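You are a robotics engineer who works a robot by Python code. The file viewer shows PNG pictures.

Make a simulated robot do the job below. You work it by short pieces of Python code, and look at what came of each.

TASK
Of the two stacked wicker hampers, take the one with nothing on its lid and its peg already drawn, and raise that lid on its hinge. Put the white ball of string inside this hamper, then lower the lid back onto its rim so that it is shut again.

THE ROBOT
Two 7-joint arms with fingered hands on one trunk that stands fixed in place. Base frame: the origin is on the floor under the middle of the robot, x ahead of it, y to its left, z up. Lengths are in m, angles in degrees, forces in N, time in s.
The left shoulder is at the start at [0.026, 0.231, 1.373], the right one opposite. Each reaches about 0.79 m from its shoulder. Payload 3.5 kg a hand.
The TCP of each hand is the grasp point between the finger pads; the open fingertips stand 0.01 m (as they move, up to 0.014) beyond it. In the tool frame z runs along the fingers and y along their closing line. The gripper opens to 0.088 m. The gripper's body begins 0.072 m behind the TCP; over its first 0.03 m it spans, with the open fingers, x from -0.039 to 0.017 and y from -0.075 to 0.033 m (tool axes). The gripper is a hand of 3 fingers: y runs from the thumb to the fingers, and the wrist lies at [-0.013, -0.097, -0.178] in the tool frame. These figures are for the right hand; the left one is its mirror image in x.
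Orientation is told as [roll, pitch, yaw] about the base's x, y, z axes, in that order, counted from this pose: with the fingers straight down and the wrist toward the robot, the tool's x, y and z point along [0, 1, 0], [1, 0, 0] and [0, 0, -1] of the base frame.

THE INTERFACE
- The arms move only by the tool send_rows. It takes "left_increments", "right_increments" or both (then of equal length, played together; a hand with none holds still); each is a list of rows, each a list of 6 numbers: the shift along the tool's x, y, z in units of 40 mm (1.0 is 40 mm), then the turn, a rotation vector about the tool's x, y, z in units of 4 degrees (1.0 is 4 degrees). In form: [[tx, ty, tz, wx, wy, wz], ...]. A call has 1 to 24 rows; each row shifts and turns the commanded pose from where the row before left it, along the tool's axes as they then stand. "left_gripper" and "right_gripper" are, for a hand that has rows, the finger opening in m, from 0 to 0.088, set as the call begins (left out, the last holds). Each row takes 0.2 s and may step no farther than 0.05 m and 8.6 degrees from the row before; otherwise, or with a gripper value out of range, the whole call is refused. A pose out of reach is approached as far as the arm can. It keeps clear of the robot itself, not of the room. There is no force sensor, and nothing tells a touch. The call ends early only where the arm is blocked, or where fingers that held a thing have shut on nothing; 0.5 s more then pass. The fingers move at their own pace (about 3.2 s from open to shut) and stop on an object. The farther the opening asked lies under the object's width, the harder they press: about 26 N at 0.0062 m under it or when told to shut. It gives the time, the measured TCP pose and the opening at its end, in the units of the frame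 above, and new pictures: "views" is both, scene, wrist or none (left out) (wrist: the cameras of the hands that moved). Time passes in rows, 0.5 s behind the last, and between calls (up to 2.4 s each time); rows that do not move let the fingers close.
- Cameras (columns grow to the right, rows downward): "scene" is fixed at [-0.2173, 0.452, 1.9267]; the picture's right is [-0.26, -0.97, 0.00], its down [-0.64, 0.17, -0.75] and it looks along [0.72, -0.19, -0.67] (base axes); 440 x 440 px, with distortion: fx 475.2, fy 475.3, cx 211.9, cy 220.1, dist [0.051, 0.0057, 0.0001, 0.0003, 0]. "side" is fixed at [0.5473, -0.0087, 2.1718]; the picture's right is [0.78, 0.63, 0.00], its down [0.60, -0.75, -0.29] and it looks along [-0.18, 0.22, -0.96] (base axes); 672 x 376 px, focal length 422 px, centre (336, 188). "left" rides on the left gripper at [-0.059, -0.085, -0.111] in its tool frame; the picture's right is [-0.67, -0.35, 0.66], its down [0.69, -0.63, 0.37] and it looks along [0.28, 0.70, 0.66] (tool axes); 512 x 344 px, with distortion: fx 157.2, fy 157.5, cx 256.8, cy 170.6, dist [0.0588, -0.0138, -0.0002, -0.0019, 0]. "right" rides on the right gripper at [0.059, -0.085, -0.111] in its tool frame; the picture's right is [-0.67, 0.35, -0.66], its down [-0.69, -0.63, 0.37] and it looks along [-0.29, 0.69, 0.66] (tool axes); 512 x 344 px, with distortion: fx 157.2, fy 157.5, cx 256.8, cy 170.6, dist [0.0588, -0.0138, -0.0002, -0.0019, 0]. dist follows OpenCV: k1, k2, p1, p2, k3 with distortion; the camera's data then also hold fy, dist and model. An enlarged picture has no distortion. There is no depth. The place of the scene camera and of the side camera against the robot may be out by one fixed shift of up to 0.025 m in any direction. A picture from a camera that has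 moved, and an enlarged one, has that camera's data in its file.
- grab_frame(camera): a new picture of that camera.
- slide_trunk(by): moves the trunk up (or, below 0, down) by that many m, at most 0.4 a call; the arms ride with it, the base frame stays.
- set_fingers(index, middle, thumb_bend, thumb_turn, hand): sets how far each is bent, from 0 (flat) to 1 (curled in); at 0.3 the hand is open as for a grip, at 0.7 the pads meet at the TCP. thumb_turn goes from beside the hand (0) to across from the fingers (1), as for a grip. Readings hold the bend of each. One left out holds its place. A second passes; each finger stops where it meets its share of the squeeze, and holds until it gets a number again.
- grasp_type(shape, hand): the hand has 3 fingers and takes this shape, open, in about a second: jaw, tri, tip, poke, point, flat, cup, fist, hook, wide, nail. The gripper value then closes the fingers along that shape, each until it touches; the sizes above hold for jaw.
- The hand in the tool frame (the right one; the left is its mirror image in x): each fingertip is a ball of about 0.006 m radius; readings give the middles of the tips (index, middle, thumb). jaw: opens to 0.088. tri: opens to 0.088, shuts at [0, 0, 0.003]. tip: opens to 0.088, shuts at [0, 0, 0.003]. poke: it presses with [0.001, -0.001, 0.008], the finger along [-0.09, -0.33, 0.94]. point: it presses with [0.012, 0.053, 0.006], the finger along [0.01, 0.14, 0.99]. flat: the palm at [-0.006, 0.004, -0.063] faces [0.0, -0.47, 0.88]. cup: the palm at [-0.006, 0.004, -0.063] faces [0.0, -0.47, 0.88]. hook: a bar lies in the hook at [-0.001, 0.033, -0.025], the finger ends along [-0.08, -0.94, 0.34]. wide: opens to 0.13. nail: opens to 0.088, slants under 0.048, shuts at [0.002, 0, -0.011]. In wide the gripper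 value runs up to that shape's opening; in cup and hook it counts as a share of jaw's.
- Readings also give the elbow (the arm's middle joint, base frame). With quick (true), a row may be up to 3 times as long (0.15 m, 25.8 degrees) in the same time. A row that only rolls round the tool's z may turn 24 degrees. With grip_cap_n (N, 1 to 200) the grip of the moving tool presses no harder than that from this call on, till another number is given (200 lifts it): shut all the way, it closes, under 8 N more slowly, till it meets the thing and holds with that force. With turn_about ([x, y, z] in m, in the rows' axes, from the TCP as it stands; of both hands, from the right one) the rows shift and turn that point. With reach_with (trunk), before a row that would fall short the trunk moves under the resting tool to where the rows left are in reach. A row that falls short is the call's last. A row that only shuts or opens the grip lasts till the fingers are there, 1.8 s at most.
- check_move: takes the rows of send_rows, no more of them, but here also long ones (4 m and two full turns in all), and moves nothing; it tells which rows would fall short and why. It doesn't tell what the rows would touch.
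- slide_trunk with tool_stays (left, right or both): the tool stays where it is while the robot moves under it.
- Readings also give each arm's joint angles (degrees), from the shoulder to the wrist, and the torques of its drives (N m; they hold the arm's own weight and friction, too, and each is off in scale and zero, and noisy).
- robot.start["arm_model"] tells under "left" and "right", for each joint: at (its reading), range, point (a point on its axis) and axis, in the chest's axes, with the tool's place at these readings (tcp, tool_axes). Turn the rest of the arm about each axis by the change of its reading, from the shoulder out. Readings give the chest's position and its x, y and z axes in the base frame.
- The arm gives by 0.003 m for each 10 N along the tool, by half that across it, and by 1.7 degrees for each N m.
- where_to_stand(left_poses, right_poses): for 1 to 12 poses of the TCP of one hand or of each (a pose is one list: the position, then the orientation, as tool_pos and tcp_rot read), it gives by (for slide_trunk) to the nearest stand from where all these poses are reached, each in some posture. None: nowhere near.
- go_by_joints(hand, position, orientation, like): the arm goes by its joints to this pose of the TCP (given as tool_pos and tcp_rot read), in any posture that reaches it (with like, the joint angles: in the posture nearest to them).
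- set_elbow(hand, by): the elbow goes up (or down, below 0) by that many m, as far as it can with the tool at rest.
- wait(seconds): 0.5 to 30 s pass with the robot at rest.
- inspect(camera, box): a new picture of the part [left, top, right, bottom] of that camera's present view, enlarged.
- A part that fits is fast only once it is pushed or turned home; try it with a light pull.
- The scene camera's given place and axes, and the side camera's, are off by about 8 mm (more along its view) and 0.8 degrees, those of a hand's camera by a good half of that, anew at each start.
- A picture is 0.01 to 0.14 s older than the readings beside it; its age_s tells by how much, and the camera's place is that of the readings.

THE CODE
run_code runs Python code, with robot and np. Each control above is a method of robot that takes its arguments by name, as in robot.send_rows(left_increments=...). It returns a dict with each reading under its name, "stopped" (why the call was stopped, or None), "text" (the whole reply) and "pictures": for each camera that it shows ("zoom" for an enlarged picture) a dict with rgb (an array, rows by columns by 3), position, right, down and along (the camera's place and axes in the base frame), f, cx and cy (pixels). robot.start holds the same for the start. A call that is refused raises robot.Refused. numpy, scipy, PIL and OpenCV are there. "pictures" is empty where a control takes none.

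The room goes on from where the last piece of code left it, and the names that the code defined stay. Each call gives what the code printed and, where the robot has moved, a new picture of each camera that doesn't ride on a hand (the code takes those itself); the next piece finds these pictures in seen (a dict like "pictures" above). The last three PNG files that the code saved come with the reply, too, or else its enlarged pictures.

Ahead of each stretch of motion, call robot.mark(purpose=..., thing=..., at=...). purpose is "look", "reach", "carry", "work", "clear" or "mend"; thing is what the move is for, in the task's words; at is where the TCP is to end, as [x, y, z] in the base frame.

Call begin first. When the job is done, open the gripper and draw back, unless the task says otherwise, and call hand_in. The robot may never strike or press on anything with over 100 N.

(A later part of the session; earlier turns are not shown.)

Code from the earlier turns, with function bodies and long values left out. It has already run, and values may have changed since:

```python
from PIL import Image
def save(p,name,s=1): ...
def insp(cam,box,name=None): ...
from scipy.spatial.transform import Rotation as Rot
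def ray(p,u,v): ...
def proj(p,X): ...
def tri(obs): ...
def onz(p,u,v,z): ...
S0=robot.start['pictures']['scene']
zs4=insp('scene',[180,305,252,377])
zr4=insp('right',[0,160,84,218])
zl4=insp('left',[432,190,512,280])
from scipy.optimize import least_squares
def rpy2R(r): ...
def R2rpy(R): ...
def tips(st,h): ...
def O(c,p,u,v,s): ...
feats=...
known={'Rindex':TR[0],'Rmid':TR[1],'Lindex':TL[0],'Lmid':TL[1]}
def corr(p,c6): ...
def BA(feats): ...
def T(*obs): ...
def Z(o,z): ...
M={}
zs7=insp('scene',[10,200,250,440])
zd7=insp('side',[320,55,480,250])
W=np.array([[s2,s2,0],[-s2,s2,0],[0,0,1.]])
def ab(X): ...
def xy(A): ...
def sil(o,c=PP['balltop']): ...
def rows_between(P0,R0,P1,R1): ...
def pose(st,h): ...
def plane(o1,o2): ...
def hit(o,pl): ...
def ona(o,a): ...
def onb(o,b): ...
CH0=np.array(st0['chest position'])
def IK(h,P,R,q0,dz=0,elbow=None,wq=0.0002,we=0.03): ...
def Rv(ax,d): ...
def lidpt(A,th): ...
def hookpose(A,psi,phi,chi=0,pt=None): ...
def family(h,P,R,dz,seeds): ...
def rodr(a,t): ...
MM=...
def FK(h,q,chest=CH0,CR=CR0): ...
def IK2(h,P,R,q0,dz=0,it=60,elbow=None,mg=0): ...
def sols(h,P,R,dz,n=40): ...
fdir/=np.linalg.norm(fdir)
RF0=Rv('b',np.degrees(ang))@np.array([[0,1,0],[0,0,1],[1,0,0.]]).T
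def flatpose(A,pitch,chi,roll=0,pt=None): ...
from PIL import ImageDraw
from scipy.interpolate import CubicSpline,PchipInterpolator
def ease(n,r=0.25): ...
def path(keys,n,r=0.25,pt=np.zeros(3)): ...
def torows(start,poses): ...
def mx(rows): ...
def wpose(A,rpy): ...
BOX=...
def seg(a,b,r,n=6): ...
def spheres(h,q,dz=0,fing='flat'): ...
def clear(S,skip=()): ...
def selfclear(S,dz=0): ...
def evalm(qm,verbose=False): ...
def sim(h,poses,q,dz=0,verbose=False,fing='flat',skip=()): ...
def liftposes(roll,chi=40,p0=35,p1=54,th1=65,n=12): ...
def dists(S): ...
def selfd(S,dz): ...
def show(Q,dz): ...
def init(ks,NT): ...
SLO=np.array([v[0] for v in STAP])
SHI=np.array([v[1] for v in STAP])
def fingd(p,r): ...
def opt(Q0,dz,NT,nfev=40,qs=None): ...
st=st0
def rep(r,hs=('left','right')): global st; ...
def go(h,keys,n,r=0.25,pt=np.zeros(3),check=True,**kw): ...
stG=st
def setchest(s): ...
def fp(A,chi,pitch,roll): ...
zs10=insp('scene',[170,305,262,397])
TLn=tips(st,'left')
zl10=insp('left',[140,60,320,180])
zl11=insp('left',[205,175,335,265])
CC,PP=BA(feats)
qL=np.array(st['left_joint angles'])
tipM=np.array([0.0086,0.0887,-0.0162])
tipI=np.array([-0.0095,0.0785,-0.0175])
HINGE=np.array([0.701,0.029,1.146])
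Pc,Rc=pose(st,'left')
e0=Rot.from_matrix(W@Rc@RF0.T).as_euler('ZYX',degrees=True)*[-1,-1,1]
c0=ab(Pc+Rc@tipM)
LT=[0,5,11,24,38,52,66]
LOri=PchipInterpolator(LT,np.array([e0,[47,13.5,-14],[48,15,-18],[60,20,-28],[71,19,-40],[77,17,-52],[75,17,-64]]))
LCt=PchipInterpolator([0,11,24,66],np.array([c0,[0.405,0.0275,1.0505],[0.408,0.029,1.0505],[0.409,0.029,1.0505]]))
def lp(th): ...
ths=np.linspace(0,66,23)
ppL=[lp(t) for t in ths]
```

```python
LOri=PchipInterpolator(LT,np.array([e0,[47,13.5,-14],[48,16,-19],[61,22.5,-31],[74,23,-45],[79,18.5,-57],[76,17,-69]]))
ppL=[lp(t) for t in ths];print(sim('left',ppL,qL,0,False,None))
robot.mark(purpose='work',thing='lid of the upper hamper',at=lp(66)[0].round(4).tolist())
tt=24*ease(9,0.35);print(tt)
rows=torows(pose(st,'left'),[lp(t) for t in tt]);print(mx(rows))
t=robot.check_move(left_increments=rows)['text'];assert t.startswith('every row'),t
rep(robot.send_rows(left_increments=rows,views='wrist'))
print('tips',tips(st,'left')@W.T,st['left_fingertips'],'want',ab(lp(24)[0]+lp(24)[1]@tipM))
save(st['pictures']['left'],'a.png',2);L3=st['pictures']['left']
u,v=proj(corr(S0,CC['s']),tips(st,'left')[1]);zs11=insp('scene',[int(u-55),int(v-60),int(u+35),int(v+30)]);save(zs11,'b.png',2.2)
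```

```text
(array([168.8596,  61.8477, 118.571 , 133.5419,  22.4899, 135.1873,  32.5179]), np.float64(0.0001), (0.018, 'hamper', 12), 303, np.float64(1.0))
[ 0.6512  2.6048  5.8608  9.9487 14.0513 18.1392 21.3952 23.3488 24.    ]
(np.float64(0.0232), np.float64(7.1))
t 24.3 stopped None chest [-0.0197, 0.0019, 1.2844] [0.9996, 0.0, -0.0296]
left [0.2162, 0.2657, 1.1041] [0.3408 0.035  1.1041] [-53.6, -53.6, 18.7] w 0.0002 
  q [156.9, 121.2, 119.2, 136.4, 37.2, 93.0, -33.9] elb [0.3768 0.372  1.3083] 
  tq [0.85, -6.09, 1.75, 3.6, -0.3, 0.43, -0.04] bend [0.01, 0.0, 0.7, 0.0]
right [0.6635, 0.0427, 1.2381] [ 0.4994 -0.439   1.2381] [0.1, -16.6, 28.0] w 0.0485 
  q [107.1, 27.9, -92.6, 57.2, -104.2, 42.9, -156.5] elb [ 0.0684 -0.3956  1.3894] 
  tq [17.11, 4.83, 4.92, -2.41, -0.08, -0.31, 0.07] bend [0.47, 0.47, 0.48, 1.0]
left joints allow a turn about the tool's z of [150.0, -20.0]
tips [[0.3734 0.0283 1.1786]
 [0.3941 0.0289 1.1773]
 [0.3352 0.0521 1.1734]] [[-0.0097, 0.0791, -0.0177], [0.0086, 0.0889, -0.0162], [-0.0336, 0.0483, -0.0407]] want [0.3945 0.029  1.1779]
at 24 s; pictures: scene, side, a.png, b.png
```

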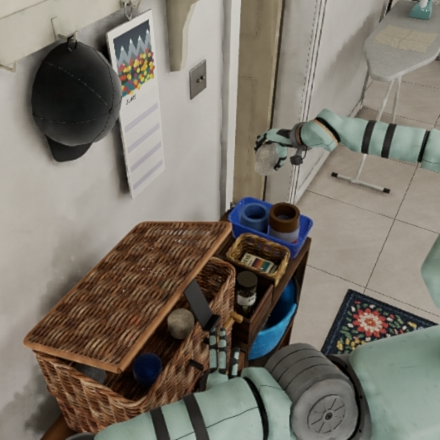

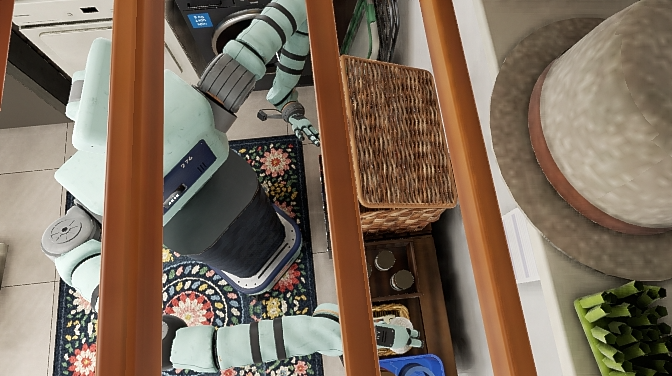

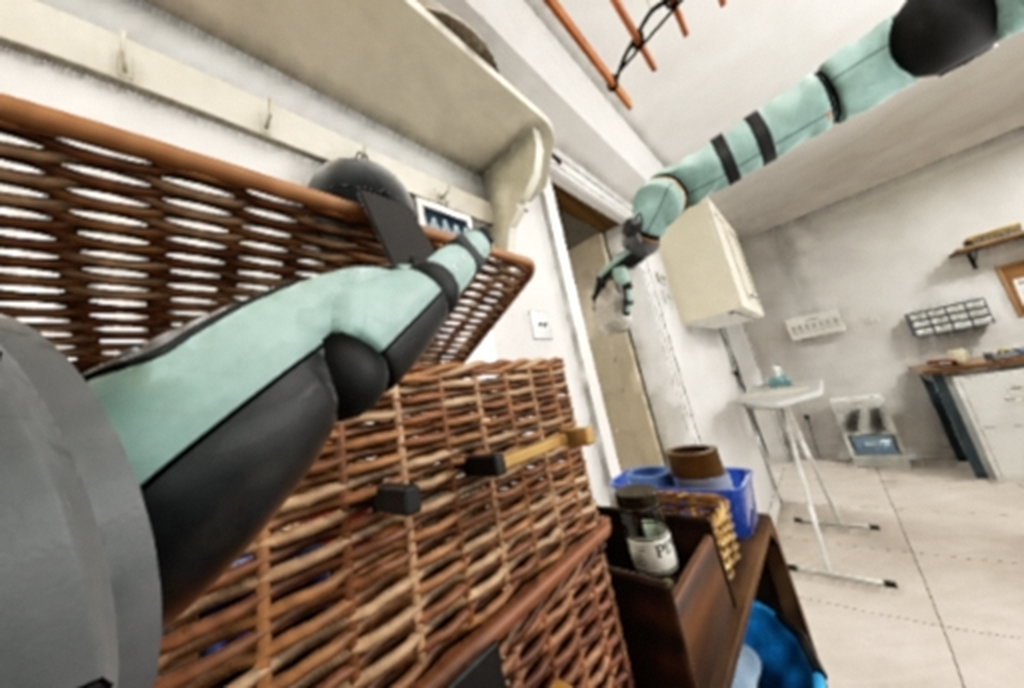

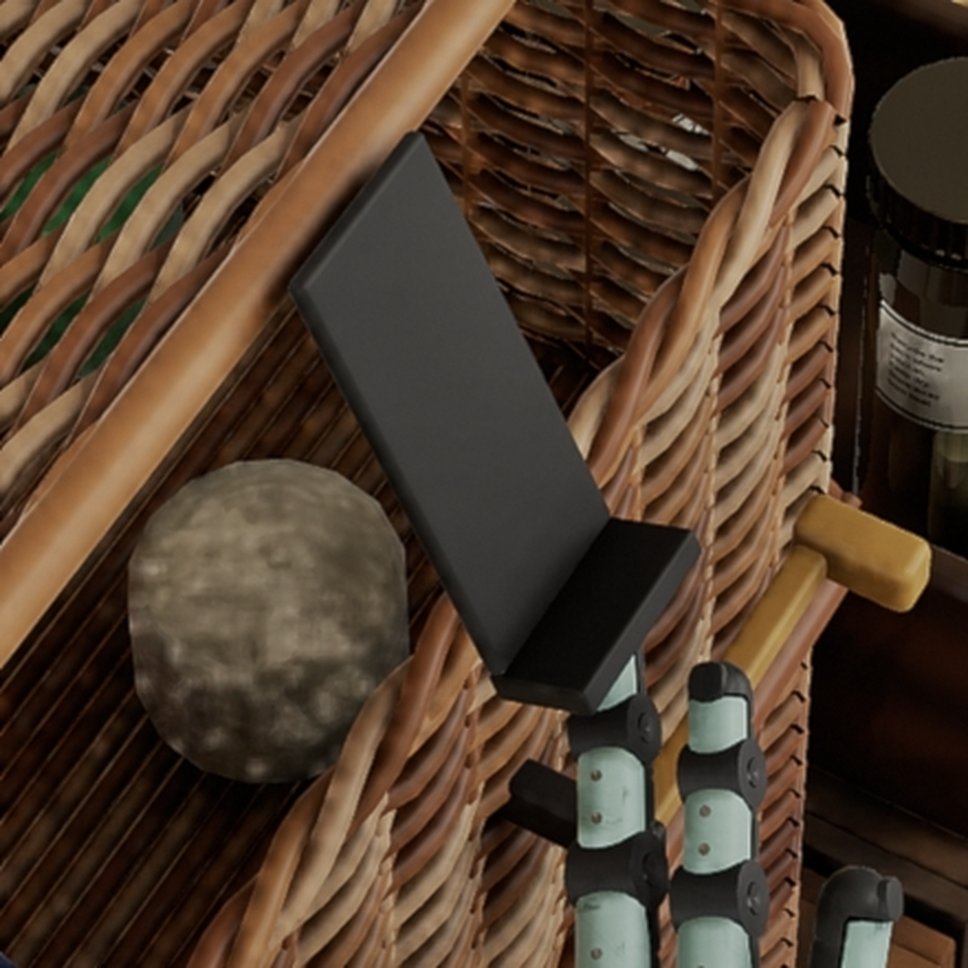

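```python
bs=[0.010,0.048,0.009,0.049]
ref=np.array([onb(O('s',zs4,*q,2.2),b) for q,b in zip([(368,234),(238,422),(477,627),(353,828)],bs)])
def lidfit(z,qs,s=2.2):
    now=np.array([onb(O('s',z,*q,s),b) for q,b in zip(qs,bs)])
    f=lambda x:((ref-HINGE)@Rv('b',x[0]).T+HINGE+[x[1],0,x[2]]-now).ravel()
    r=least_squares(f,[30,0,0]);x=r.x
    tip=ab(tips(st,'left')[1]);tl=Rv('b',x[0]).T@(tip-[x[1],0,x[2]]-HINGE)+HINGE
    print('angle,shift',x,'res',np.abs(r.fun).max().round(4),'tip in lid frame',tl,'radii',np.linalg.norm((ref-HINGE)[:,::2],axis=1),np.linalg.norm((now-HINGE)[:,::2],axis=1))
print(ref);lidfit(zs11,[(417,136),(298,288),(695,536),(583,697)])
zl12=insp('left',[150,80,290,160]);save(zl12,'a.png',2.2)
for k in ['stFar','stNear']:print(proj(corr(zl12,CC['l']),xy(lidpt(ab(PP[k]),24)))*2.2)
zs12=insp('scene',[10,300,130,420]);save(zs12,'b.png',2)
```

```text
[[0.4152 0.01   1.1539]
 [0.4146 0.048  1.1557]
 [0.3967 0.009  1.0623]
 [0.3957 0.049  1.0635]]
angle,shift [24.076  -0.0023 -0.    ] res 0.0008 tip in lid frame [0.4101 0.0289 1.0503] radii [0.2859 0.2866 0.3156 0.3163] [0.2881 0.2884 0.318  0.3185]
[432.2525 262.9979]
[234.6325 197.4453]
at 24 s; pictures: a.png, b.png
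```

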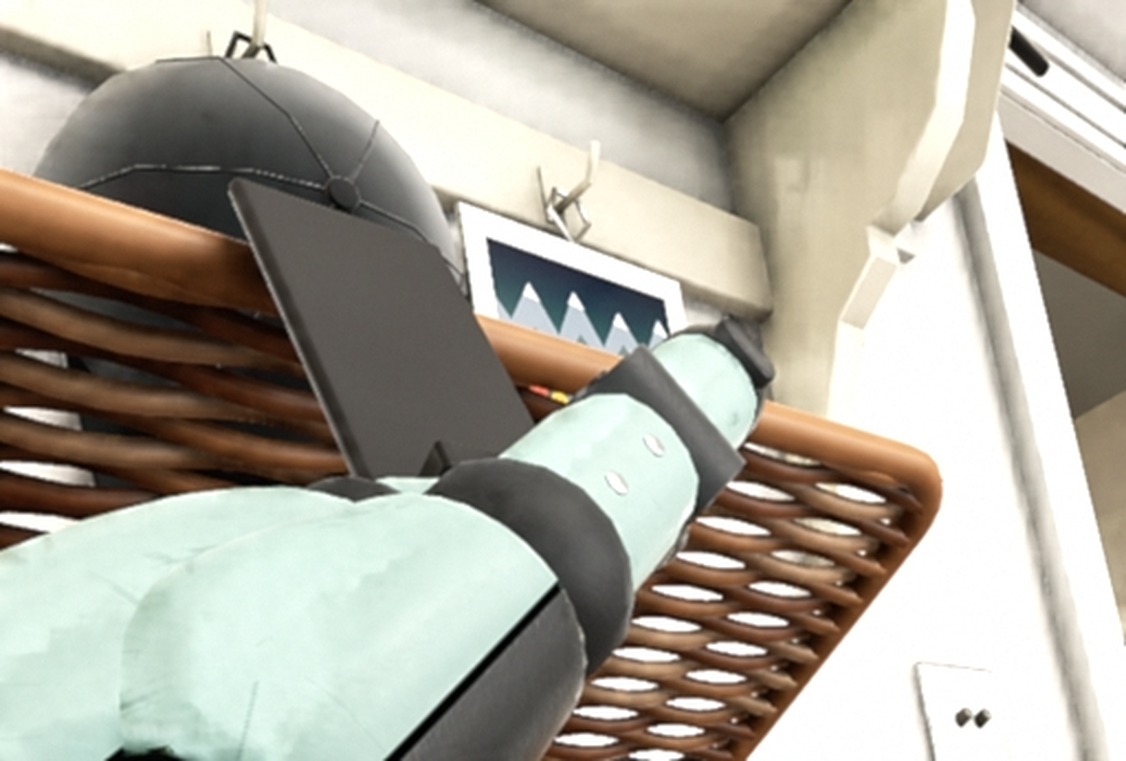

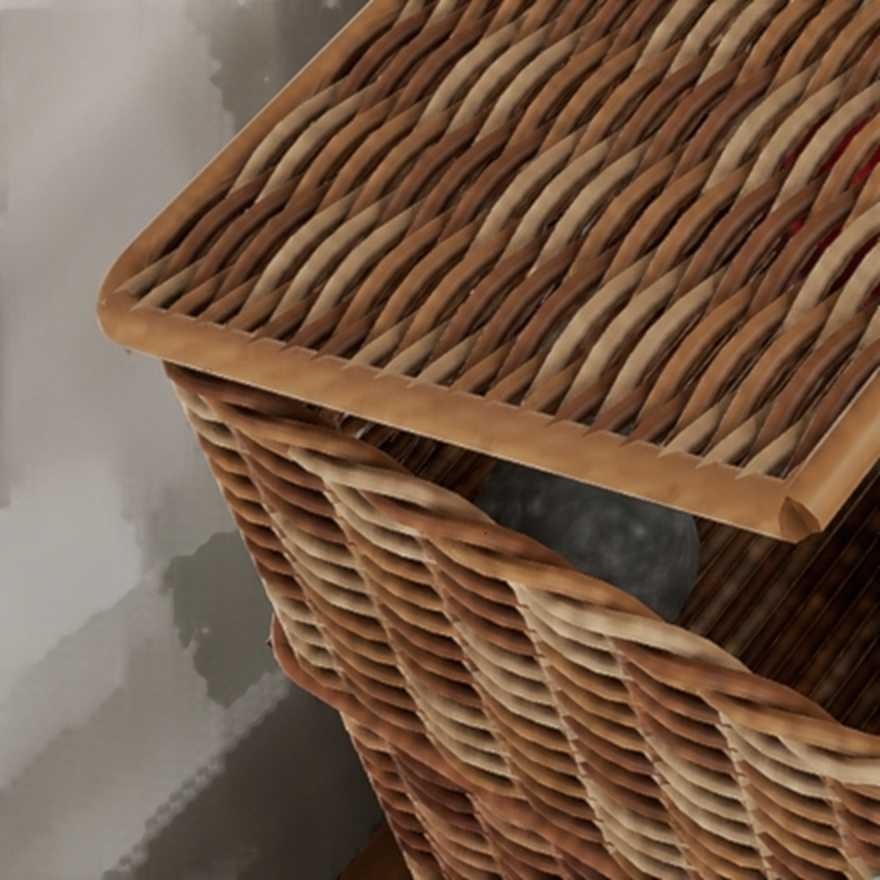

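```python
HINGE=np.array([0.702,0.029,1.151])
LCt=PchipInterpolator([0,11,24,66],np.array([c0,[0.406,0.0275,1.0505],[0.410,0.029,1.0505],[0.408,0.029,1.0505]]))
print(ab(lp(24)[0])-ab(st['left_tool_pos']))
tt=24+42*ease(12,0.25)
rows=torows(pose(st,'left'),[lp(t) for t in tt]);print(mx(rows))
t=robot.check_move(left_increments=rows)['text'];assert t.startswith('every row'),t
robot.mark(purpose='work',thing='lid of the upper hamper',at=lp(66)[0].round(4).tolist())
rep(robot.send_rows(left_increments=rows,views='wrist'))
print('tips',tips(st,'left')@W.T,st['left_fingertips'],'want',ab(lp(66)[0]+lp(66)[1]@tipM))
save(st['pictures']['left'],'a.png',2);L4=st['pictures']['left']
zs13=insp('scene',[20,150,300,440]);save(zs13,'b.png',2.2)
zd13=insp('side',[320,35,480,250]);save(zd13,'c.png',2)
```

```text
[0.0004 0.0003 0.0008]
(np.float64(0.0295), np.float64(7.5))
t 27.2 stopped None chest [-0.0193, 0.0011, 1.2841] [0.9995, 0.0, -0.0309]
left [0.2484, 0.3337, 1.3474] [0.4116 0.0603 1.3474] [-85.2, -26.7, 11.3] w 0.0002 
  q [164.3, 58.7, 118.4, 134.8, 14.7, 145.5, 22.4] elb [0.3419 0.1951 1.5666] 
  tq [5.29, -5.01, 0.72, -0.13, 0.26, 0.43, -0.09] bend [0.03, 0.01, 0.7, 0.0]
right [0.6635, 0.0429, 1.2381] [ 0.4995 -0.4388  1.2381] [0.1, -16.6, 28.0] w 0.0485 
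  q [107.3, 28.0, -92.6, 57.4, -104.1, 43.1, -156.5] elb [ 0.0688 -0.3956  1.3868] 
  tq [17.01, 4.94, 5.0, -2.27, -0.1, -0.33, 0.0] bend [0.47, 0.47, 0.48, 1.0]
left joints allow a turn about the tool's z of [70.0, -170.0]
tips [[0.474  0.0383 1.391 ]
 [0.489  0.0275 1.3802]
 [0.4547 0.077  1.4021]] [[-0.0087, 0.0769, -0.0171], [0.0091, 0.0885, -0.0149], [-0.0336, 0.0483, -0.0407]] want [0.4906 0.029  1.3787]
at 27 s; pictures: scene, side, a.png, b.png, c.png
```

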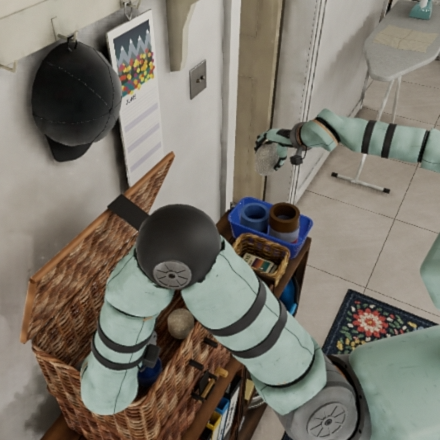

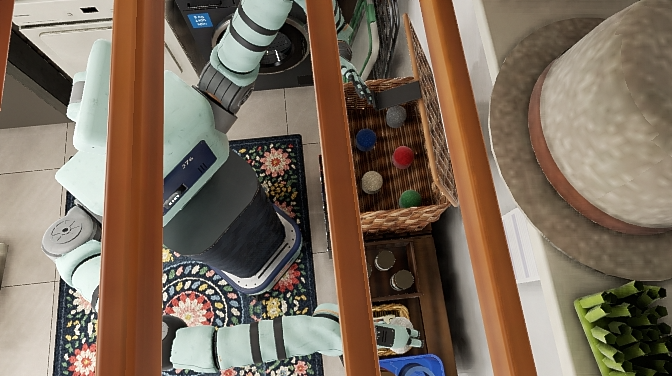

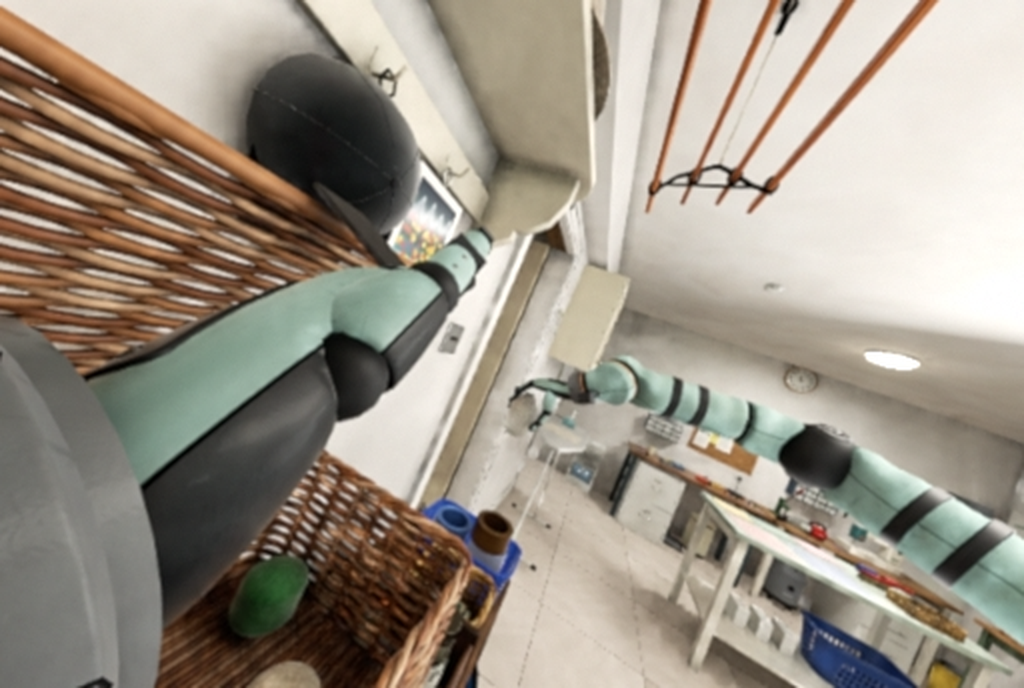

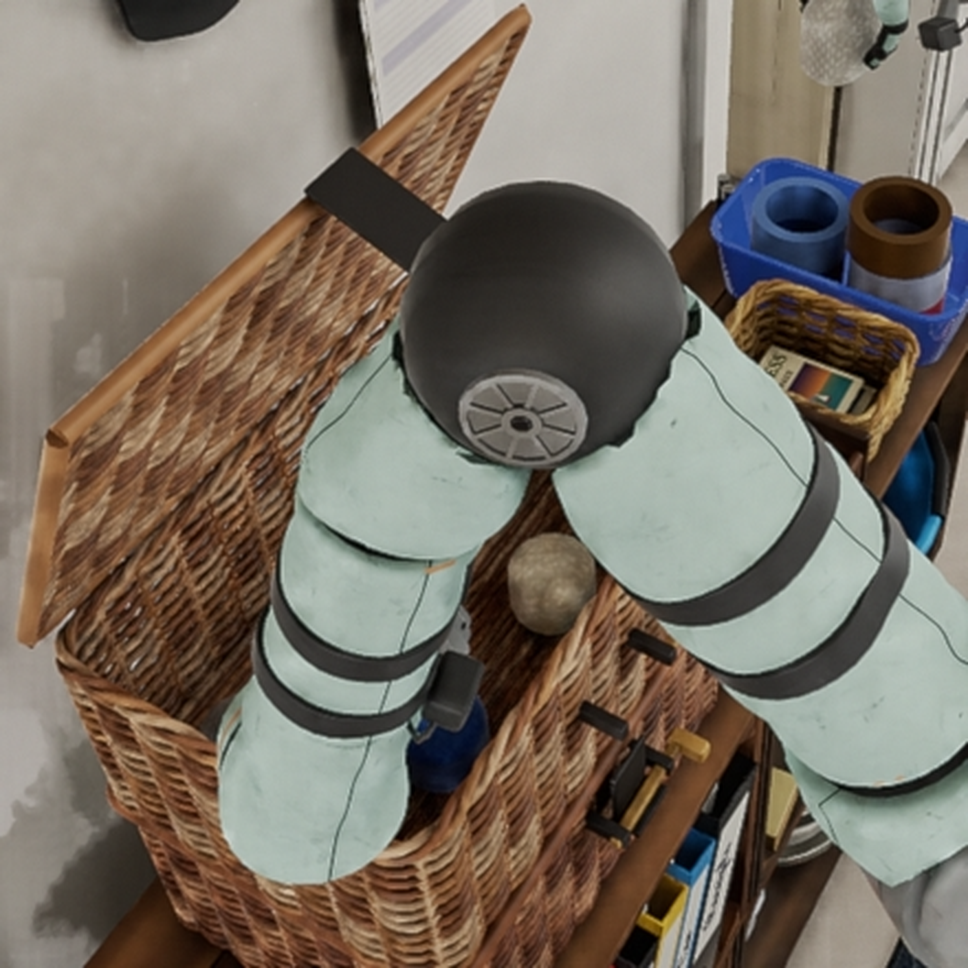

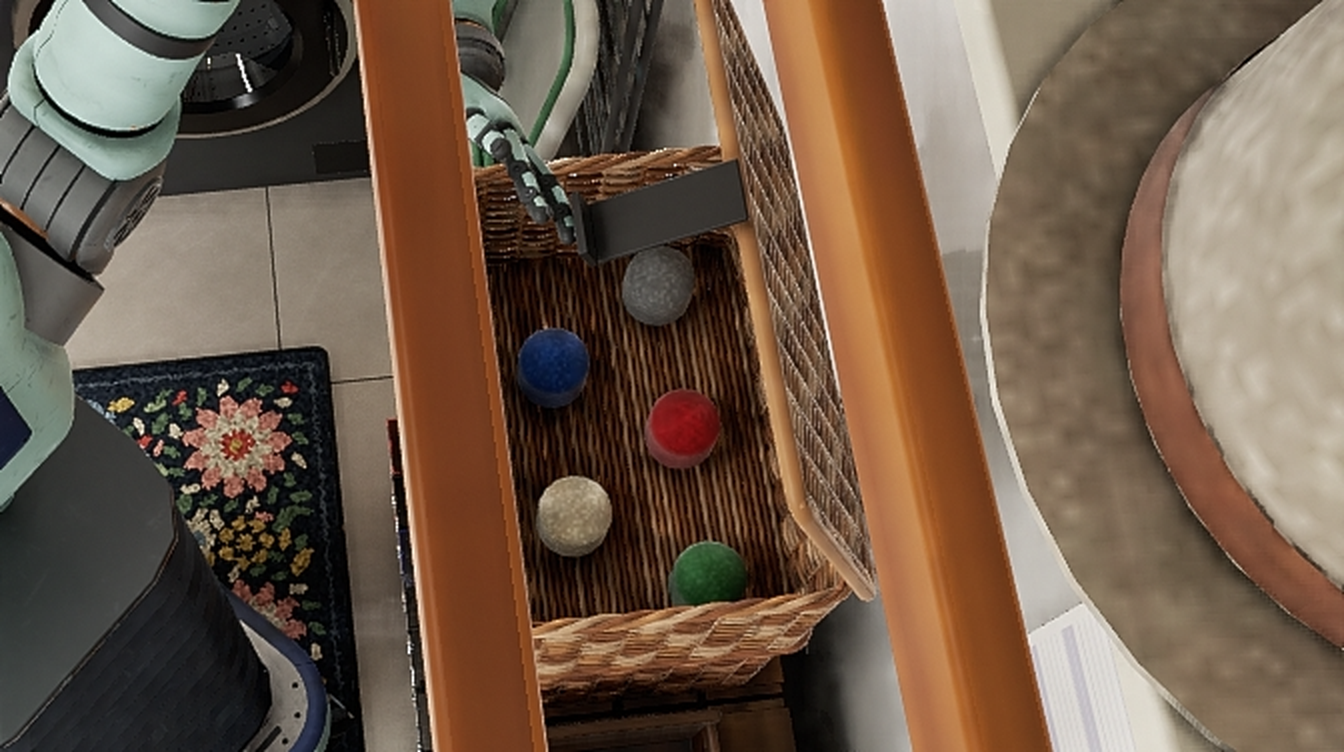

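```python
zl14=insp('left',[70,215,260,344]);save(zl14,'a.png',2.2)
zd14=insp('side',[345,140,465,230]);save(zd14,'b.png',2)
zd15=insp('side',[340,60,440,120]);save(zd15,'c.png',1.6)
print('tan',[ab(x) if i==0 else x for i,x in enumerate(T(O('d',zd13,574,516,2),O('s',zs11,268,620,2.2)))])
print('green',[ab(x) if i==0 else x for i,x in enumerate(T(O('d',zd13,708,581,2),O('l',L4,270,596,2)))])
for n,q in dict(tan=(574,516),green=(708,581),red=(682,428),blue=(553,368),grey=(658,286)).items():print(n,ab(Z(O('d',zd13,*q,2),1.02)))
print('tan edges',ab(Z(O('d',zd13,537,516,2),1.02)),ab(Z(O('d',zd13,612,516,2),1.02)))
print('right rim inner',ab(Z(O('d',zd13,560,622,2),1.14)),ab(Z(O('d',zd13,780,596,2),1.14)))
print('left floor edge',[onb(O('d',zd13,520,261,2),b) for b in (0.205,0.212)])
print('front rim inner',ab(Z(O('s',zs11,575,405,2.2),1.138)),ab(Z(O('s',zs11,290,815,2.2),1.138)))
```

```text
tan [array([ 0.5146, -0.038 ,  1.0198]), [0.0004, 0.0004]]
green [array([ 0.6143, -0.1033,  1.0129]), [0.003, 0.003]]
tan [ 0.515 -0.038  1.02 ]
green [ 0.6156 -0.1038  1.02  ]
red [0.6145 0.0289 1.02  ]
blue [0.5143 0.0936 1.02  ]
grey [0.6136 0.1599 1.02  ]
tan edges [ 0.4849 -0.0349  1.02  ] [ 0.546  -0.0412  1.02  ]
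right rim inner [ 0.4793 -0.1522  1.14  ] [ 0.6397 -0.1496  1.14  ]
left floor edge [array([0.5006, 0.205 , 1.0012]), array([0.5022, 0.212 , 0.9874])]
front rim inner [ 0.4404 -0.042   1.138 ] [0.4393 0.0631 1.138 ]
at 27 s; pictures: a.png, b.png, c.png
```

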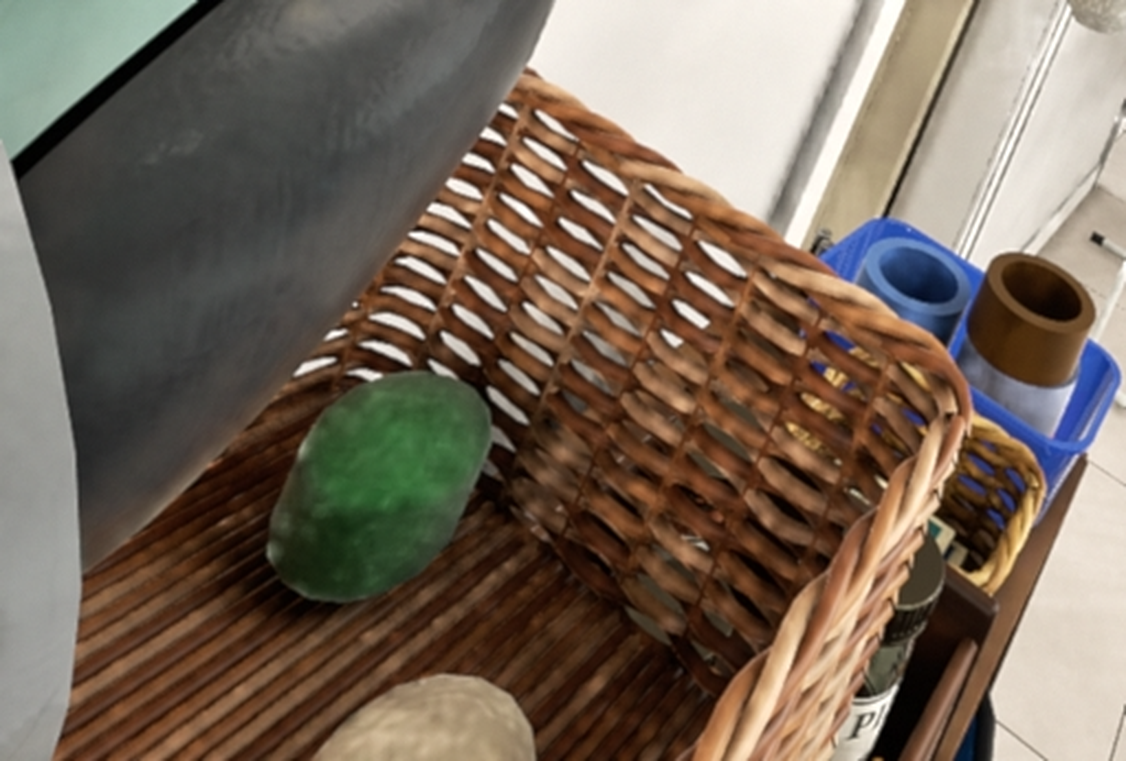

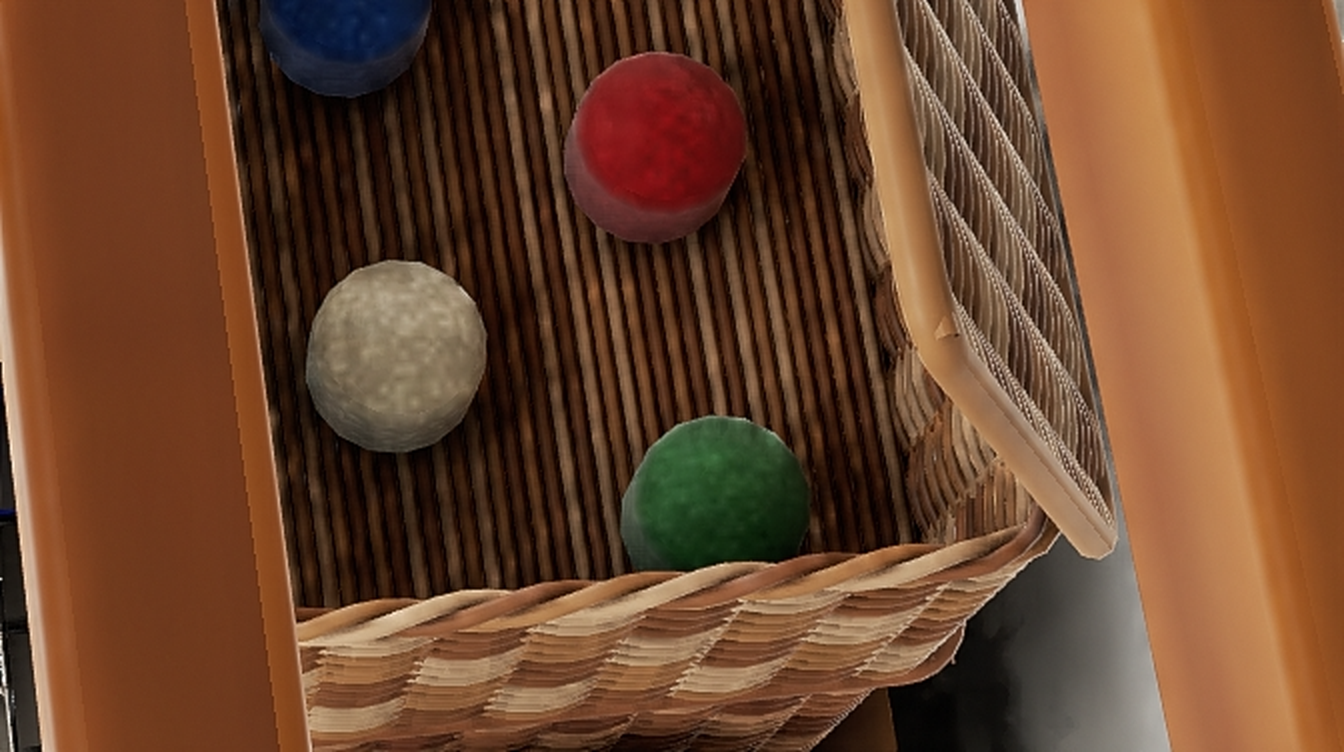

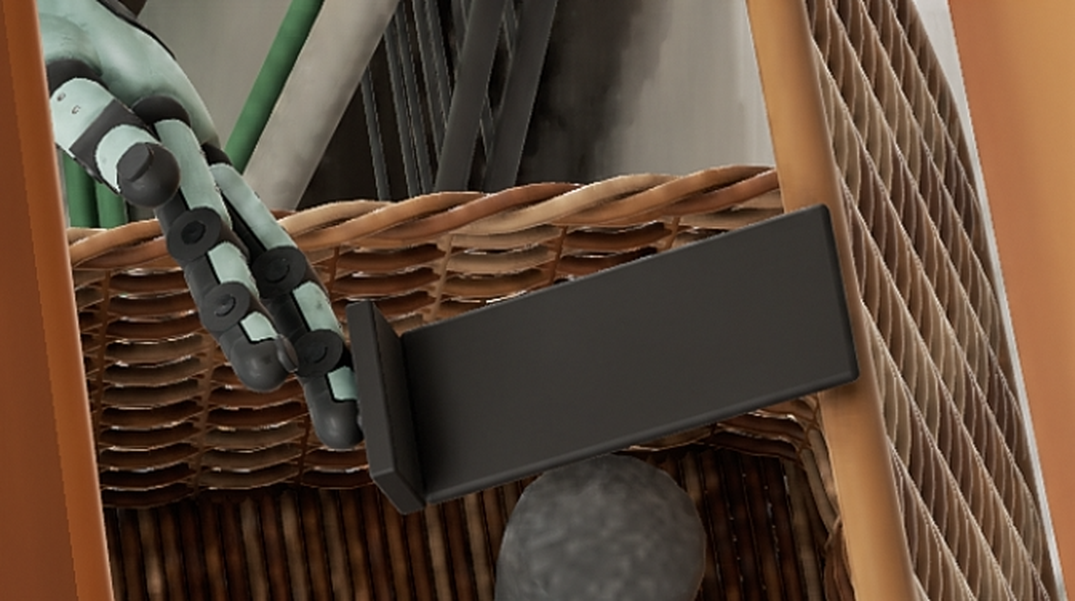

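```python
setchest(st);qR=np.array(st['right_joint angles'])
Pg,Rg=pose(stG,'right');Pn,Rn=pose(st,'right')
dFK=Pn-FK('right',qR,CH0)[0];print('model off',dFK)
zs16=insp('scene',[245,105,345,195]);save(zs16,'a.png',2.2)
zl16=insp('left',[243,170,333,225]);save(zl16,'b.png',2.2)
ballax=Rg.T@[0,0,1.];ballbot=Rg.T@(np.array([0.6655,0.041,0.829])-Pg)
HS=np.array([[-0.013,-0.097,-0.178,0.047],[-0.013,-0.08,-0.156,0.043],[-0.013,-0.06,-0.13,0.040],[-0.01,-0.04,-0.10,0.026],[-0.006,-0.012,-0.085,0.024],[-0.003,0.015,-0.07,0.024],[0.062,-0.09,-0.116,0.022],[0.035,-0.075,-0.125,0.014],[0.003,-0.04,-0.062,0.016]])
def fingS(w):
    y=w/2+0.006
    return np.array([[x,yy,zz,r] for x in (0.006,-0.010) for yy,zz,r in [(y,0.003,0.007),(max(y+0.002,0.042),-0.012,0.009),(0.05,-0.033,0.01)]]+[[0,-y,0.002,0.007],[0,-max(y+0.002,0.044),-0.015,0.009],[0,-0.05,-0.042,0.011]])
for z,c,nm in [(zs16,'s','a.png'),(zl16,'l','b.png')]:
    im=Image.open(nm);d=ImageDraw.Draw(im);cc=corr(z,CC[c])
    for s in np.r_[HS,fingS(0.05)]:
        X=Pn+Rn@s[:3];u,v=proj(cc,X)*2.2;r=2.2*cc['f']*s[3]/((X-cc['position'])@cc['along']);d.ellipse([u-r,v-r,u+r,v+r],outline='red')
    e1=np.cross(ballax,[1,0,0]);e1/=np.linalg.norm(e1);e2=np.cross(ballax,e1)
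    for h,r in [(0,0.025),(0.044,0.036),(0.089,0.012)]:
        d.line([tuple(proj(cc,Pn+Rn@(ballbot+ballax*h+r*(np.cos(t)*e1+np.sin(t)*e2)))*2.2) for t in np.linspace(0,6.3,30)],fill='blue')
    im.save(nm)
```

```text
model off [0.0037 0.0021 0.0025]
at 27 s; pictures: a.png, b.png
```

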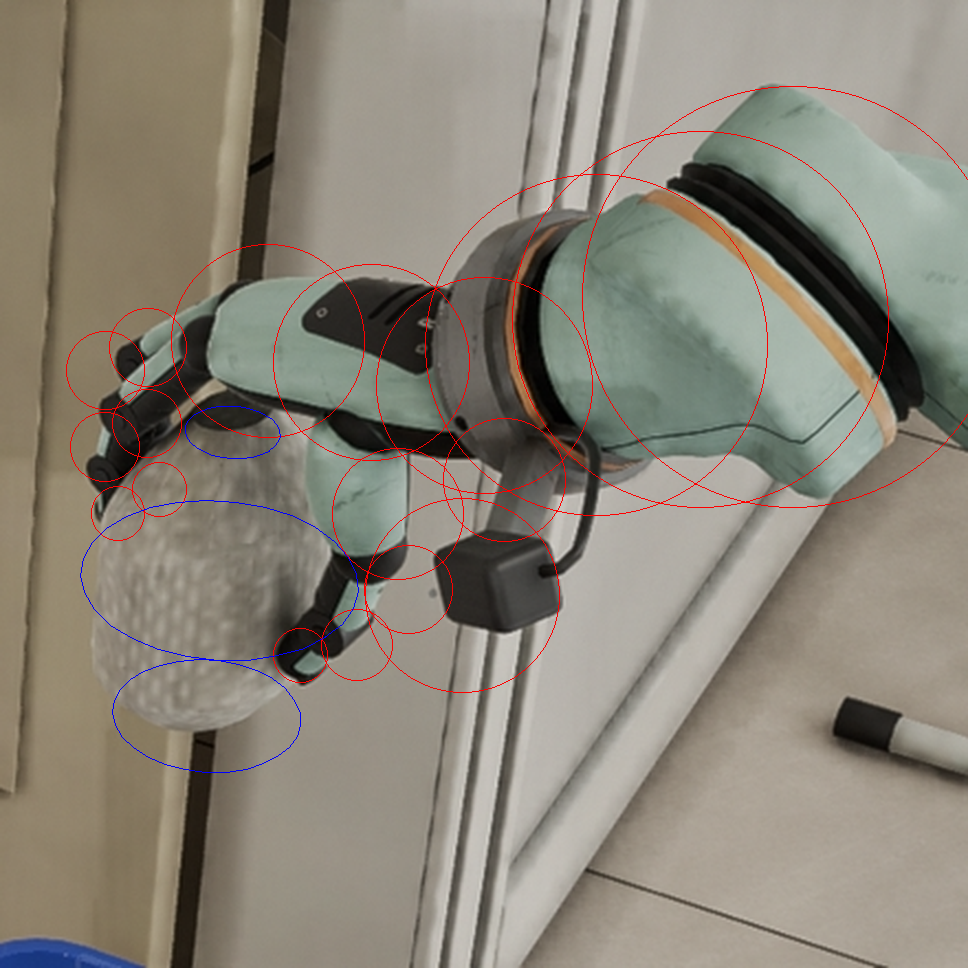

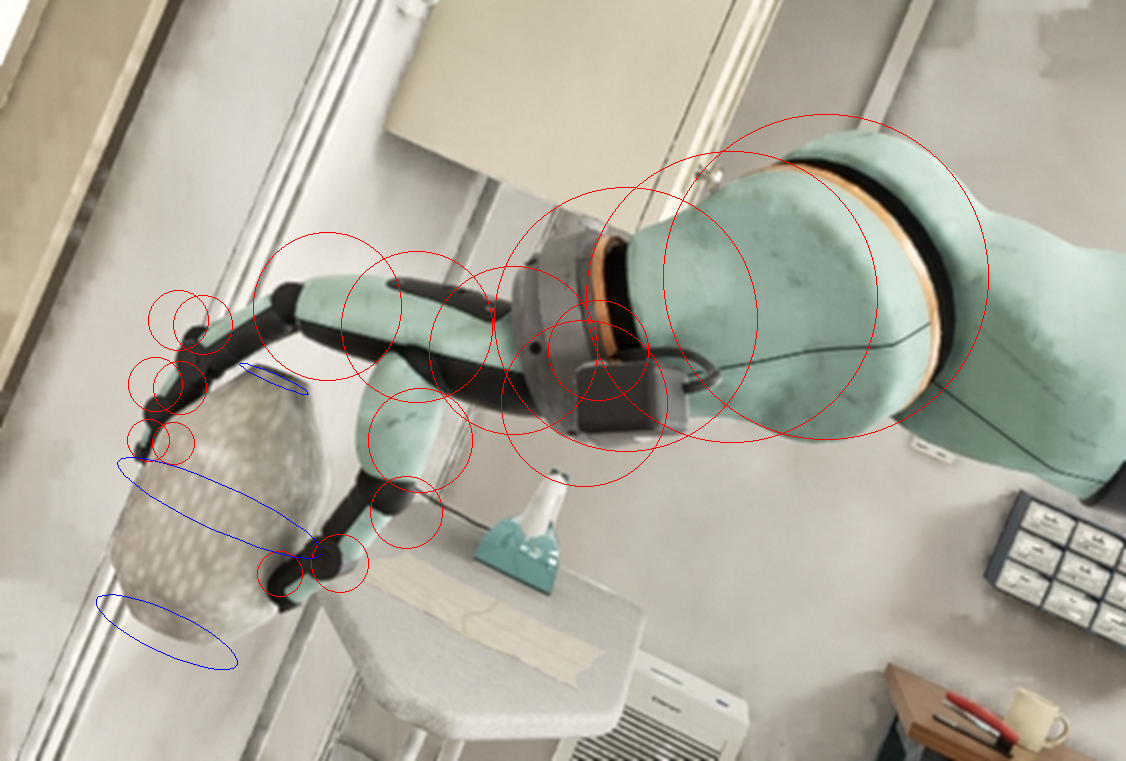

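```python
ballax=Rot.from_rotvec([np.radians(-4),0,0]).as_matrix()@(Rg.T@[0,0,1.]);ballc_t=Rg.T@(np.array([0.6655,0.041,0.8765])-Pg);print(ballax,Rg.T@[0,0,1.],ballc_t)
WOOL=np.array([[0.515,-0.038],[0.615,-0.104],[0.6145,0.029],[0.514,0.094]])
WALL=[([0.426,-0.166,0.9],[0.441,0.22,1.143]),([0.426,-0.166,0.9],[0.70,-0.151,1.143]),([0.688,-0.166,0.9],[0.70,0.22,1.143])]
WLO=np.array([w[0] for w in WALL]);WHI=np.array([w[1] for w in WALL])
SLft=spheres('left',np.array(st['left_joint angles']))
def pclear(P,R,w=0.082,q=None,ball=True):
    S=np.r_[HS,fingS(w),[np.r_[ballc_t+ballax*h,0.036 if ball else -1] for h in (-0.018,0.018)]];X=(P+S[:,:3]@R.T)@W.T;r=S[:,3]
    if q is not None:
        pts=FK('right',q,CH0)[2];F=np.array(seg(pts[3],pts[5],0.048));X=np.r_[X,F[:,:3]@W.T];r=np.r_[r,F[:,3]]
    qq=np.maximum(WLO-X[:,None],X[:,None]-WHI);dw=(np.linalg.norm(np.maximum(qq,0),axis=2)+np.minimum(qq.max(axis=2),0)).min(axis=1)-r
    db=np.sqrt((np.linalg.norm(X[:,None,:2]-WOOL,axis=2)**2)+np.maximum(X[:,2:3]-1.029,0)**2).min(axis=1)-0.03-r
    Xl=(X-HINGE)@Rv('b',66)+HINGE;dl=np.minimum(np.linalg.norm(np.maximum(np.maximum([0.42,-0.168,1.14]-Xl,Xl-[0.706,0.222,1.16]),0),axis=1),np.linalg.norm(np.maximum(np.maximum([0.394,0.008,1.055]-Xl,Xl-[0.418,0.05,1.16]),0),axis=1))-r
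    da=(np.linalg.norm(X[:,None]-SLft[:,:3],axis=2)-SLft[:,3]).min(axis=1)-r
    return dict(hand_wall=min(dw[:9].min(),dw[20:].min() if q is not None else 9),fing_wall=dw[9:18].min(),ball_wall=dw[18:20].min(),fing_wool=db[9:18].min(),ball_wool=db[18:20].min(),lid=dl.min(),left=da.min())
def fmt(d): return {k:round(float(v)*1000) for k,v in d.items()}
for A in [[0.528,-0.109,1.034],[0.536,-0.108,1.034]]:
  for rpy in [[0,0,25],[0,-3,25],[0,0,15],[0,-4,15],[0,2,35],[0,-6,5]]:
    R=rpy2R(rpy);P=xy(A)-R@ballc_t
    q,e,ea,pts=IK2('right',P-dFK,R,[100,-15,-90,35,-125,50,-140],mg=1)
    print(A,rpy,q.round(0),round(e,3),'tilt',round(np.degrees(np.arccos((R@ballax)[2]))),fmt(pclear(P,R,q=q)))
```

```text
[ 0.      0.2267 -0.974 ] [ 0.      0.294  -0.9558] [-0.0004  0.0005 -0.0012]
[0.528, -0.109, 1.034] [0, 0, 25] [ 100.  -22.  -90.   33. -126.   63. -135.] 0.003 tilt 13 {'hand_wall': -7, 'fing_wall': 6, 'ball_wall': 5, 'fing_wool': 6, 'ball_wool': 4, 'lid': 130, 'left': 153}
[0.528, -0.109, 1.034] [0, -3, 25] [ 101.  -21.  -93.   36. -127.   61. -129.] 0.0 tilt 10 {'hand_wall': -14, 'fing_wall': 7, 'ball_wall': 5, 'fing_wool': 7, 'ball_wool': 5, 'lid': 130, 'left': 158}
[0.528, -0.109, 1.034] [0, 0, 15] [  98.  -22.  -83.   31. -142.   74. -128.] 0.033 tilt 13 {'hand_wall': -5, 'fing_wall': -1, 'ball_wall': 4, 'fing_wool': 12, 'ball_wool': 4, 'lid': 132, 'left': 144}
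[0.528, -0.109, 1.034] [0, -4, 15] [ 106.  -22. -102.   35. -122.   65. -116.] 0.023 tilt 9 {'hand_wall': -14, 'fing_wall': 0, 'ball_wall': 5, 'fing_wool': 12, 'ball_wool': 4, 'lid': 132, 'left': 149}
[0.528, -0.109, 1.034] [0, 2, 35] [ 100.  -22.  -90.   29. -116.   58. -151.] 0.0 tilt 15 {'hand_wall': -6, 'fing_wall': 14, 'ball_wall': 5, 'fing_wool': 2, 'ball_wool': 5, 'lid': 129, 'left': 160}
[0.528, -0.109, 1.034] [0, -6, 5] [ 106.  -22. -103.   35. -129.   75. -107.] 0.05 tilt 7 {'hand_wall': -14, 'fing_wall': -5, 'ball_wall': 5, 'fing_wool': 9, 'ball_wool': 4, 'lid': 135, 'left': 143}
[0.536, -0.108, 1.034] [0, 0, 25] [  96.  -22.  -77.   30. -142.   67. -138.] 0.021 tilt 13 {'hand_wall': -1, 'fing_wall': 7, 'ball_wall': 6, 'fing_wool': -1, 'ball_wool': 5, 'lid': 123, 'left': 151}
[0.536, -0.108, 1.034] [0, -3, 25] [  96.  -22.  -81.   32. -142.   65. -134.] 0.015 tilt 10 {'hand_wall': -8, 'fing_wall': 8, 'ball_wall': 6, 'fing_wool': -1, 'ball_wool': 5, 'lid': 123, 'left': 156}
[0.536, -0.108, 1.034] [0, 0, 15] [  98.  -22.  -83.   29. -141.   73. -127.] 0.045 tilt 13 {'hand_wall': 1, 'fing_wall': 0, 'ball_wall': 5, 'fing_wool': 5, 'ball_wool': 4, 'lid': 126, 'left': 142}
[0.536, -0.108, 1.034] [0, -4, 15] [  94.  -22.  -74.   35. -158.   75. -126.] 0.026 tilt 9 {'hand_wall': -8, 'fing_wall': 1, 'ball_wall': 6, 'fing_wool': 5, 'ball_wool': 5, 'lid': 125, 'left': 147}
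[0.536, -0.108, 1.034] [0, 2, 35] [ 104.  -22. -100.   27. -103.   53. -148.] 0.016 tilt 15 {'hand_wall': 1, 'fing_wall': 15, 'ball_wall': 6, 'fing_wool': -5, 'ball_wool': 5, 'lid': 122, 'left': 158}
[0.536, -0.108, 1.034] [0, -6, 5] [  96.  -22.  -78.   33. -160.   83. -115.] 0.062 tilt 7 {'hand_wall': -7, 'fing_wall': -4, 'ball_wall': 6, 'fing_wool': 4, 'ball_wool': 5, 'lid': 129, 'left': 141}
at 27 s; pictures: none, as the robot has not moved
```

```python
hx=np.array([0,0.608,0.794]);w0=np.array([-0.013,-0.097,-0.178])
HS=np.array([np.r_[w0,0.048],np.r_[w0+hx*0.025,0.042],np.r_[w0+hx*0.048,0.034],np.r_[w0+hx*0.066,0.0315],np.r_[w0+hx*0.084,0.032],[-0.005,0.0,-0.078,0.026],[0.062,-0.09,-0.116,0.02],[0.035,-0.075,-0.125,0.012],[0.003,-0.04,-0.062,0.016]])
need=dict(hand_wall=0.012,fing_wall=0.008,ball_wall=0.005,fing_wool=0.005,ball_wool=0.005,lid=0.03,left=0.05)
rngR=MM['right']['rng']
for zc in [1.036,1.042,1.05]:
    def f(q):
        P,R,_,_=FK('right',q,CH0);P=P+dFK;d=pclear(P,R,0.08,q);c=P+R@ballc_t
        return np.r_[[max(0,need[k]-d[k])*1000 for k in need],(c[2]-zc)*2000,(R@ballax)[:2]*8,np.maximum(0,np.array([5,3,5,18,5,5,8])-np.minimum(q-rngR[:,0],rngR[:,1]-q)),(q[2]+93)*0.1]
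    s=least_squares(f,[100,-20,-92,30,-116,55,-150.],x_scale=5);P,R,_,_=FK('right',s.x,CH0);P=P+dFK
    print(zc,s.x.round(0),ab(P+R@ballc_t),R2rpy(R).round(1),'tilt',round(np.degrees(np.arccos((R@ballax)[2]))),fmt(pclear(P,R,0.08,s.x)))
# floor height from the green and tan balls' feet and the floor's edge
print([onb(O('l',zl14,*q,2.2),-0.155) for q in [(560,560),(640,640),(700,690)]],[onb(O('s',zs11,*q,2.2),-0.155) for q in [(545,340),(600,360)]])
print('rim top',[ona(O('l',L3,*q,2),0.432) for q in [(420,366),(500,360)]])
```

```text
1.036 [  99.  -20.  -93.   39. -137.   48. -117.] [ 0.5539 -0.0892  1.0423] [  6.  -12.6  29.9] tilt 6 {'hand_wall': -12, 'fing_wall': 29, 'ball_wall': 24, 'fing_wool': -10, 'ball_wool': -3, 'lid': 105, 'left': 171}
1.042 [ 100.  -20.  -92.   38. -133.   50. -120.] [ 0.5519 -0.0932  1.0473] [  6.5 -10.6  28.3] tilt 7 {'hand_wall': -4, 'fing_wall': 23, 'ball_wall': 20, 'fing_wool': -7, 'ball_wool': -1, 'lid': 104, 'left': 164}
1.05 [ 103.  -21.  -91.   34. -122.   59. -135.] [ 0.5344 -0.1084  1.0503] [ 2.  -1.8 27.2] tilt 11 {'hand_wall': 10, 'fing_wall': 8, 'ball_wall': 5, 'fing_wool': 5, 'ball_wool': 5, 'lid': 116, 'left': 147}
[array([ 0.5596, -0.155 ,  0.98  ]), array([ 0.5145, -0.155 ,  0.9769]), array([ 0.4841, -0.155 ,  0.9777])] [array([ 0.5136, -0.155 ,  0.9867]), array([ 0.4989, -0.155 ,  0.9886])]
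rim top [array([0.432 , 0.0261, 1.1412]), array([ 0.432 , -0.0494,  1.1425])]
at 27 s; pictures: none, as the robot has not moved
```

```python
need=dict(hand_wall=0.007,fing_wall=0.006,ball_wall=0.004,fing_wool=0.004,ball_wool=0.005,lid=0.03,left=0.05)
for zc in [1.031,1.037]:
  for wt in [8,20]:
    def f(q):
        P,R,_,_=FK('right',q,CH0);P=P+dFK;d=pclear(P,R,0.08,q);c=P+R@ballc_t
        return np.r_[[max(0,need[k]-d[k])*1000 for k in need],(c[2]-zc)*3000,(R@ballax)[:2]*wt,2*np.maximum(0,np.array([5,2,5,14,5,5,5])-np.minimum(q-rngR[:,0],rngR[:,1]-q)),(q[2]+93)*0.05]
    out=[]
    for A,rpy in [([0.526,-0.11],[0,6,28]),([0.52,-0.11],[0,9,35]),([0.53,-0.11],[4,3,27]),([0.51,-0.11],[0,14,40]),([0.53,-0.11],[-5,4,35])]:
        R=rpy2R(rpy);q0=IK2('right',xy(A+[zc])-dFK,R,[100,-15,-90,35,-125,50,-140],mg=1)[0]
        s=least_squares(f,q0,x_scale=2,max_nfev=150);out.append((s.cost,s.x))
    for c,q in sorted(out,key=lambda t:t[0])[:2]:
        P,R,_,_=FK('right',q,CH0);P=P+dFK
        print(zc,wt,round(c,1),q.round(0),ab(P+R@ballc_t),R2rpy(R).round(1),'tilt',round(np.degrees(np.arccos((R@ballax)[2]))),fmt(pclear(P,R,0.08,q)))
```

```text
1.031 8 17.7 [ 101.  -22.  -92.   29. -114.   59. -144.] [ 0.5246 -0.11    1.0315] [ 3.2  3.4 28.7] tilt 17 {'hand_wall': 2, 'fing_wall': 6, 'ball_wall': 3, 'fing_wool': 7, 'ball_wool': 4, 'lid': 134, 'left': 162}
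1.031 8 18.6 [ 100.  -22.  -90.   29. -116.   59. -144.] [ 0.526  -0.11    1.0314] [ 3.4  3.  28.8] tilt 16 {'hand_wall': 2, 'fing_wall': 6, 'ball_wall': 3, 'fing_wool': 6, 'ball_wool': 4, 'lid': 133, 'left': 162}
1.031 20 31.8 [ 100.  -22.  -90.   29. -116.   59. -144.] [ 0.5258 -0.1102  1.0315] [ 3.   2.9 29. ] tilt 16 {'hand_wall': 2, 'fing_wall': 6, 'ball_wall': 3, 'fing_wool': 6, 'ball_wool': 4, 'lid': 133, 'left': 162}
1.031 20 31.8 [ 100.  -22.  -90.   29. -116.   59. -144.] [ 0.5256 -0.11    1.0314] [ 3.1  3.1 29.3] tilt 17 {'hand_wall': 2, 'fing_wall': 6, 'ball_wall': 3, 'fing_wool': 6, 'ball_wool': 4, 'lid': 133, 'left': 162}
1.037 8 6.0 [ 101.  -21.  -91.   31. -117.   58. -140.] [ 0.5307 -0.1094  1.0372] [ 3.4  0.9 28.1] tilt 14 {'hand_wall': 5, 'fing_wall': 6, 'ball_wall': 3, 'fing_wool': 4, 'ball_wool': 4, 'lid': 126, 'left': 159}
1.037 8 7.6 [ 105.  -21. -101.   31. -103.   55. -140.] [ 0.5266 -0.1098  1.0372] [ 2.9  2.2 28.2] tilt 16 {'hand_wall': 4, 'fing_wall': 6, 'ball_wall': 3, 'fing_wool': 8, 'ball_wool': 4, 'lid': 129, 'left': 157}
1.037 20 18.9 [ 104.  -21.  -99.   31. -106.   54. -141.] [ 0.5295 -0.1095  1.0372] [ 2.9  1.4 29.5] tilt 15 {'hand_wall': 4, 'fing_wall': 7, 'ball_wall': 3, 'fing_wool': 5, 'ball_wool': 4, 'lid': 127, 'left': 159}
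1.037 20 20.9 [ 101.  -22.  -93.   32. -120.   58. -135.] [ 0.532  -0.1093  1.0374] [ 2.8 -0.6 26.3] tilt 13 {'hand_wall': 3, 'fing_wall': 5, 'ball_wall': 4, 'fing_wool': 3, 'ball_wool': 5, 'lid': 125, 'left': 157}
at 27 s; pictures: none, as the robot has not moved
```

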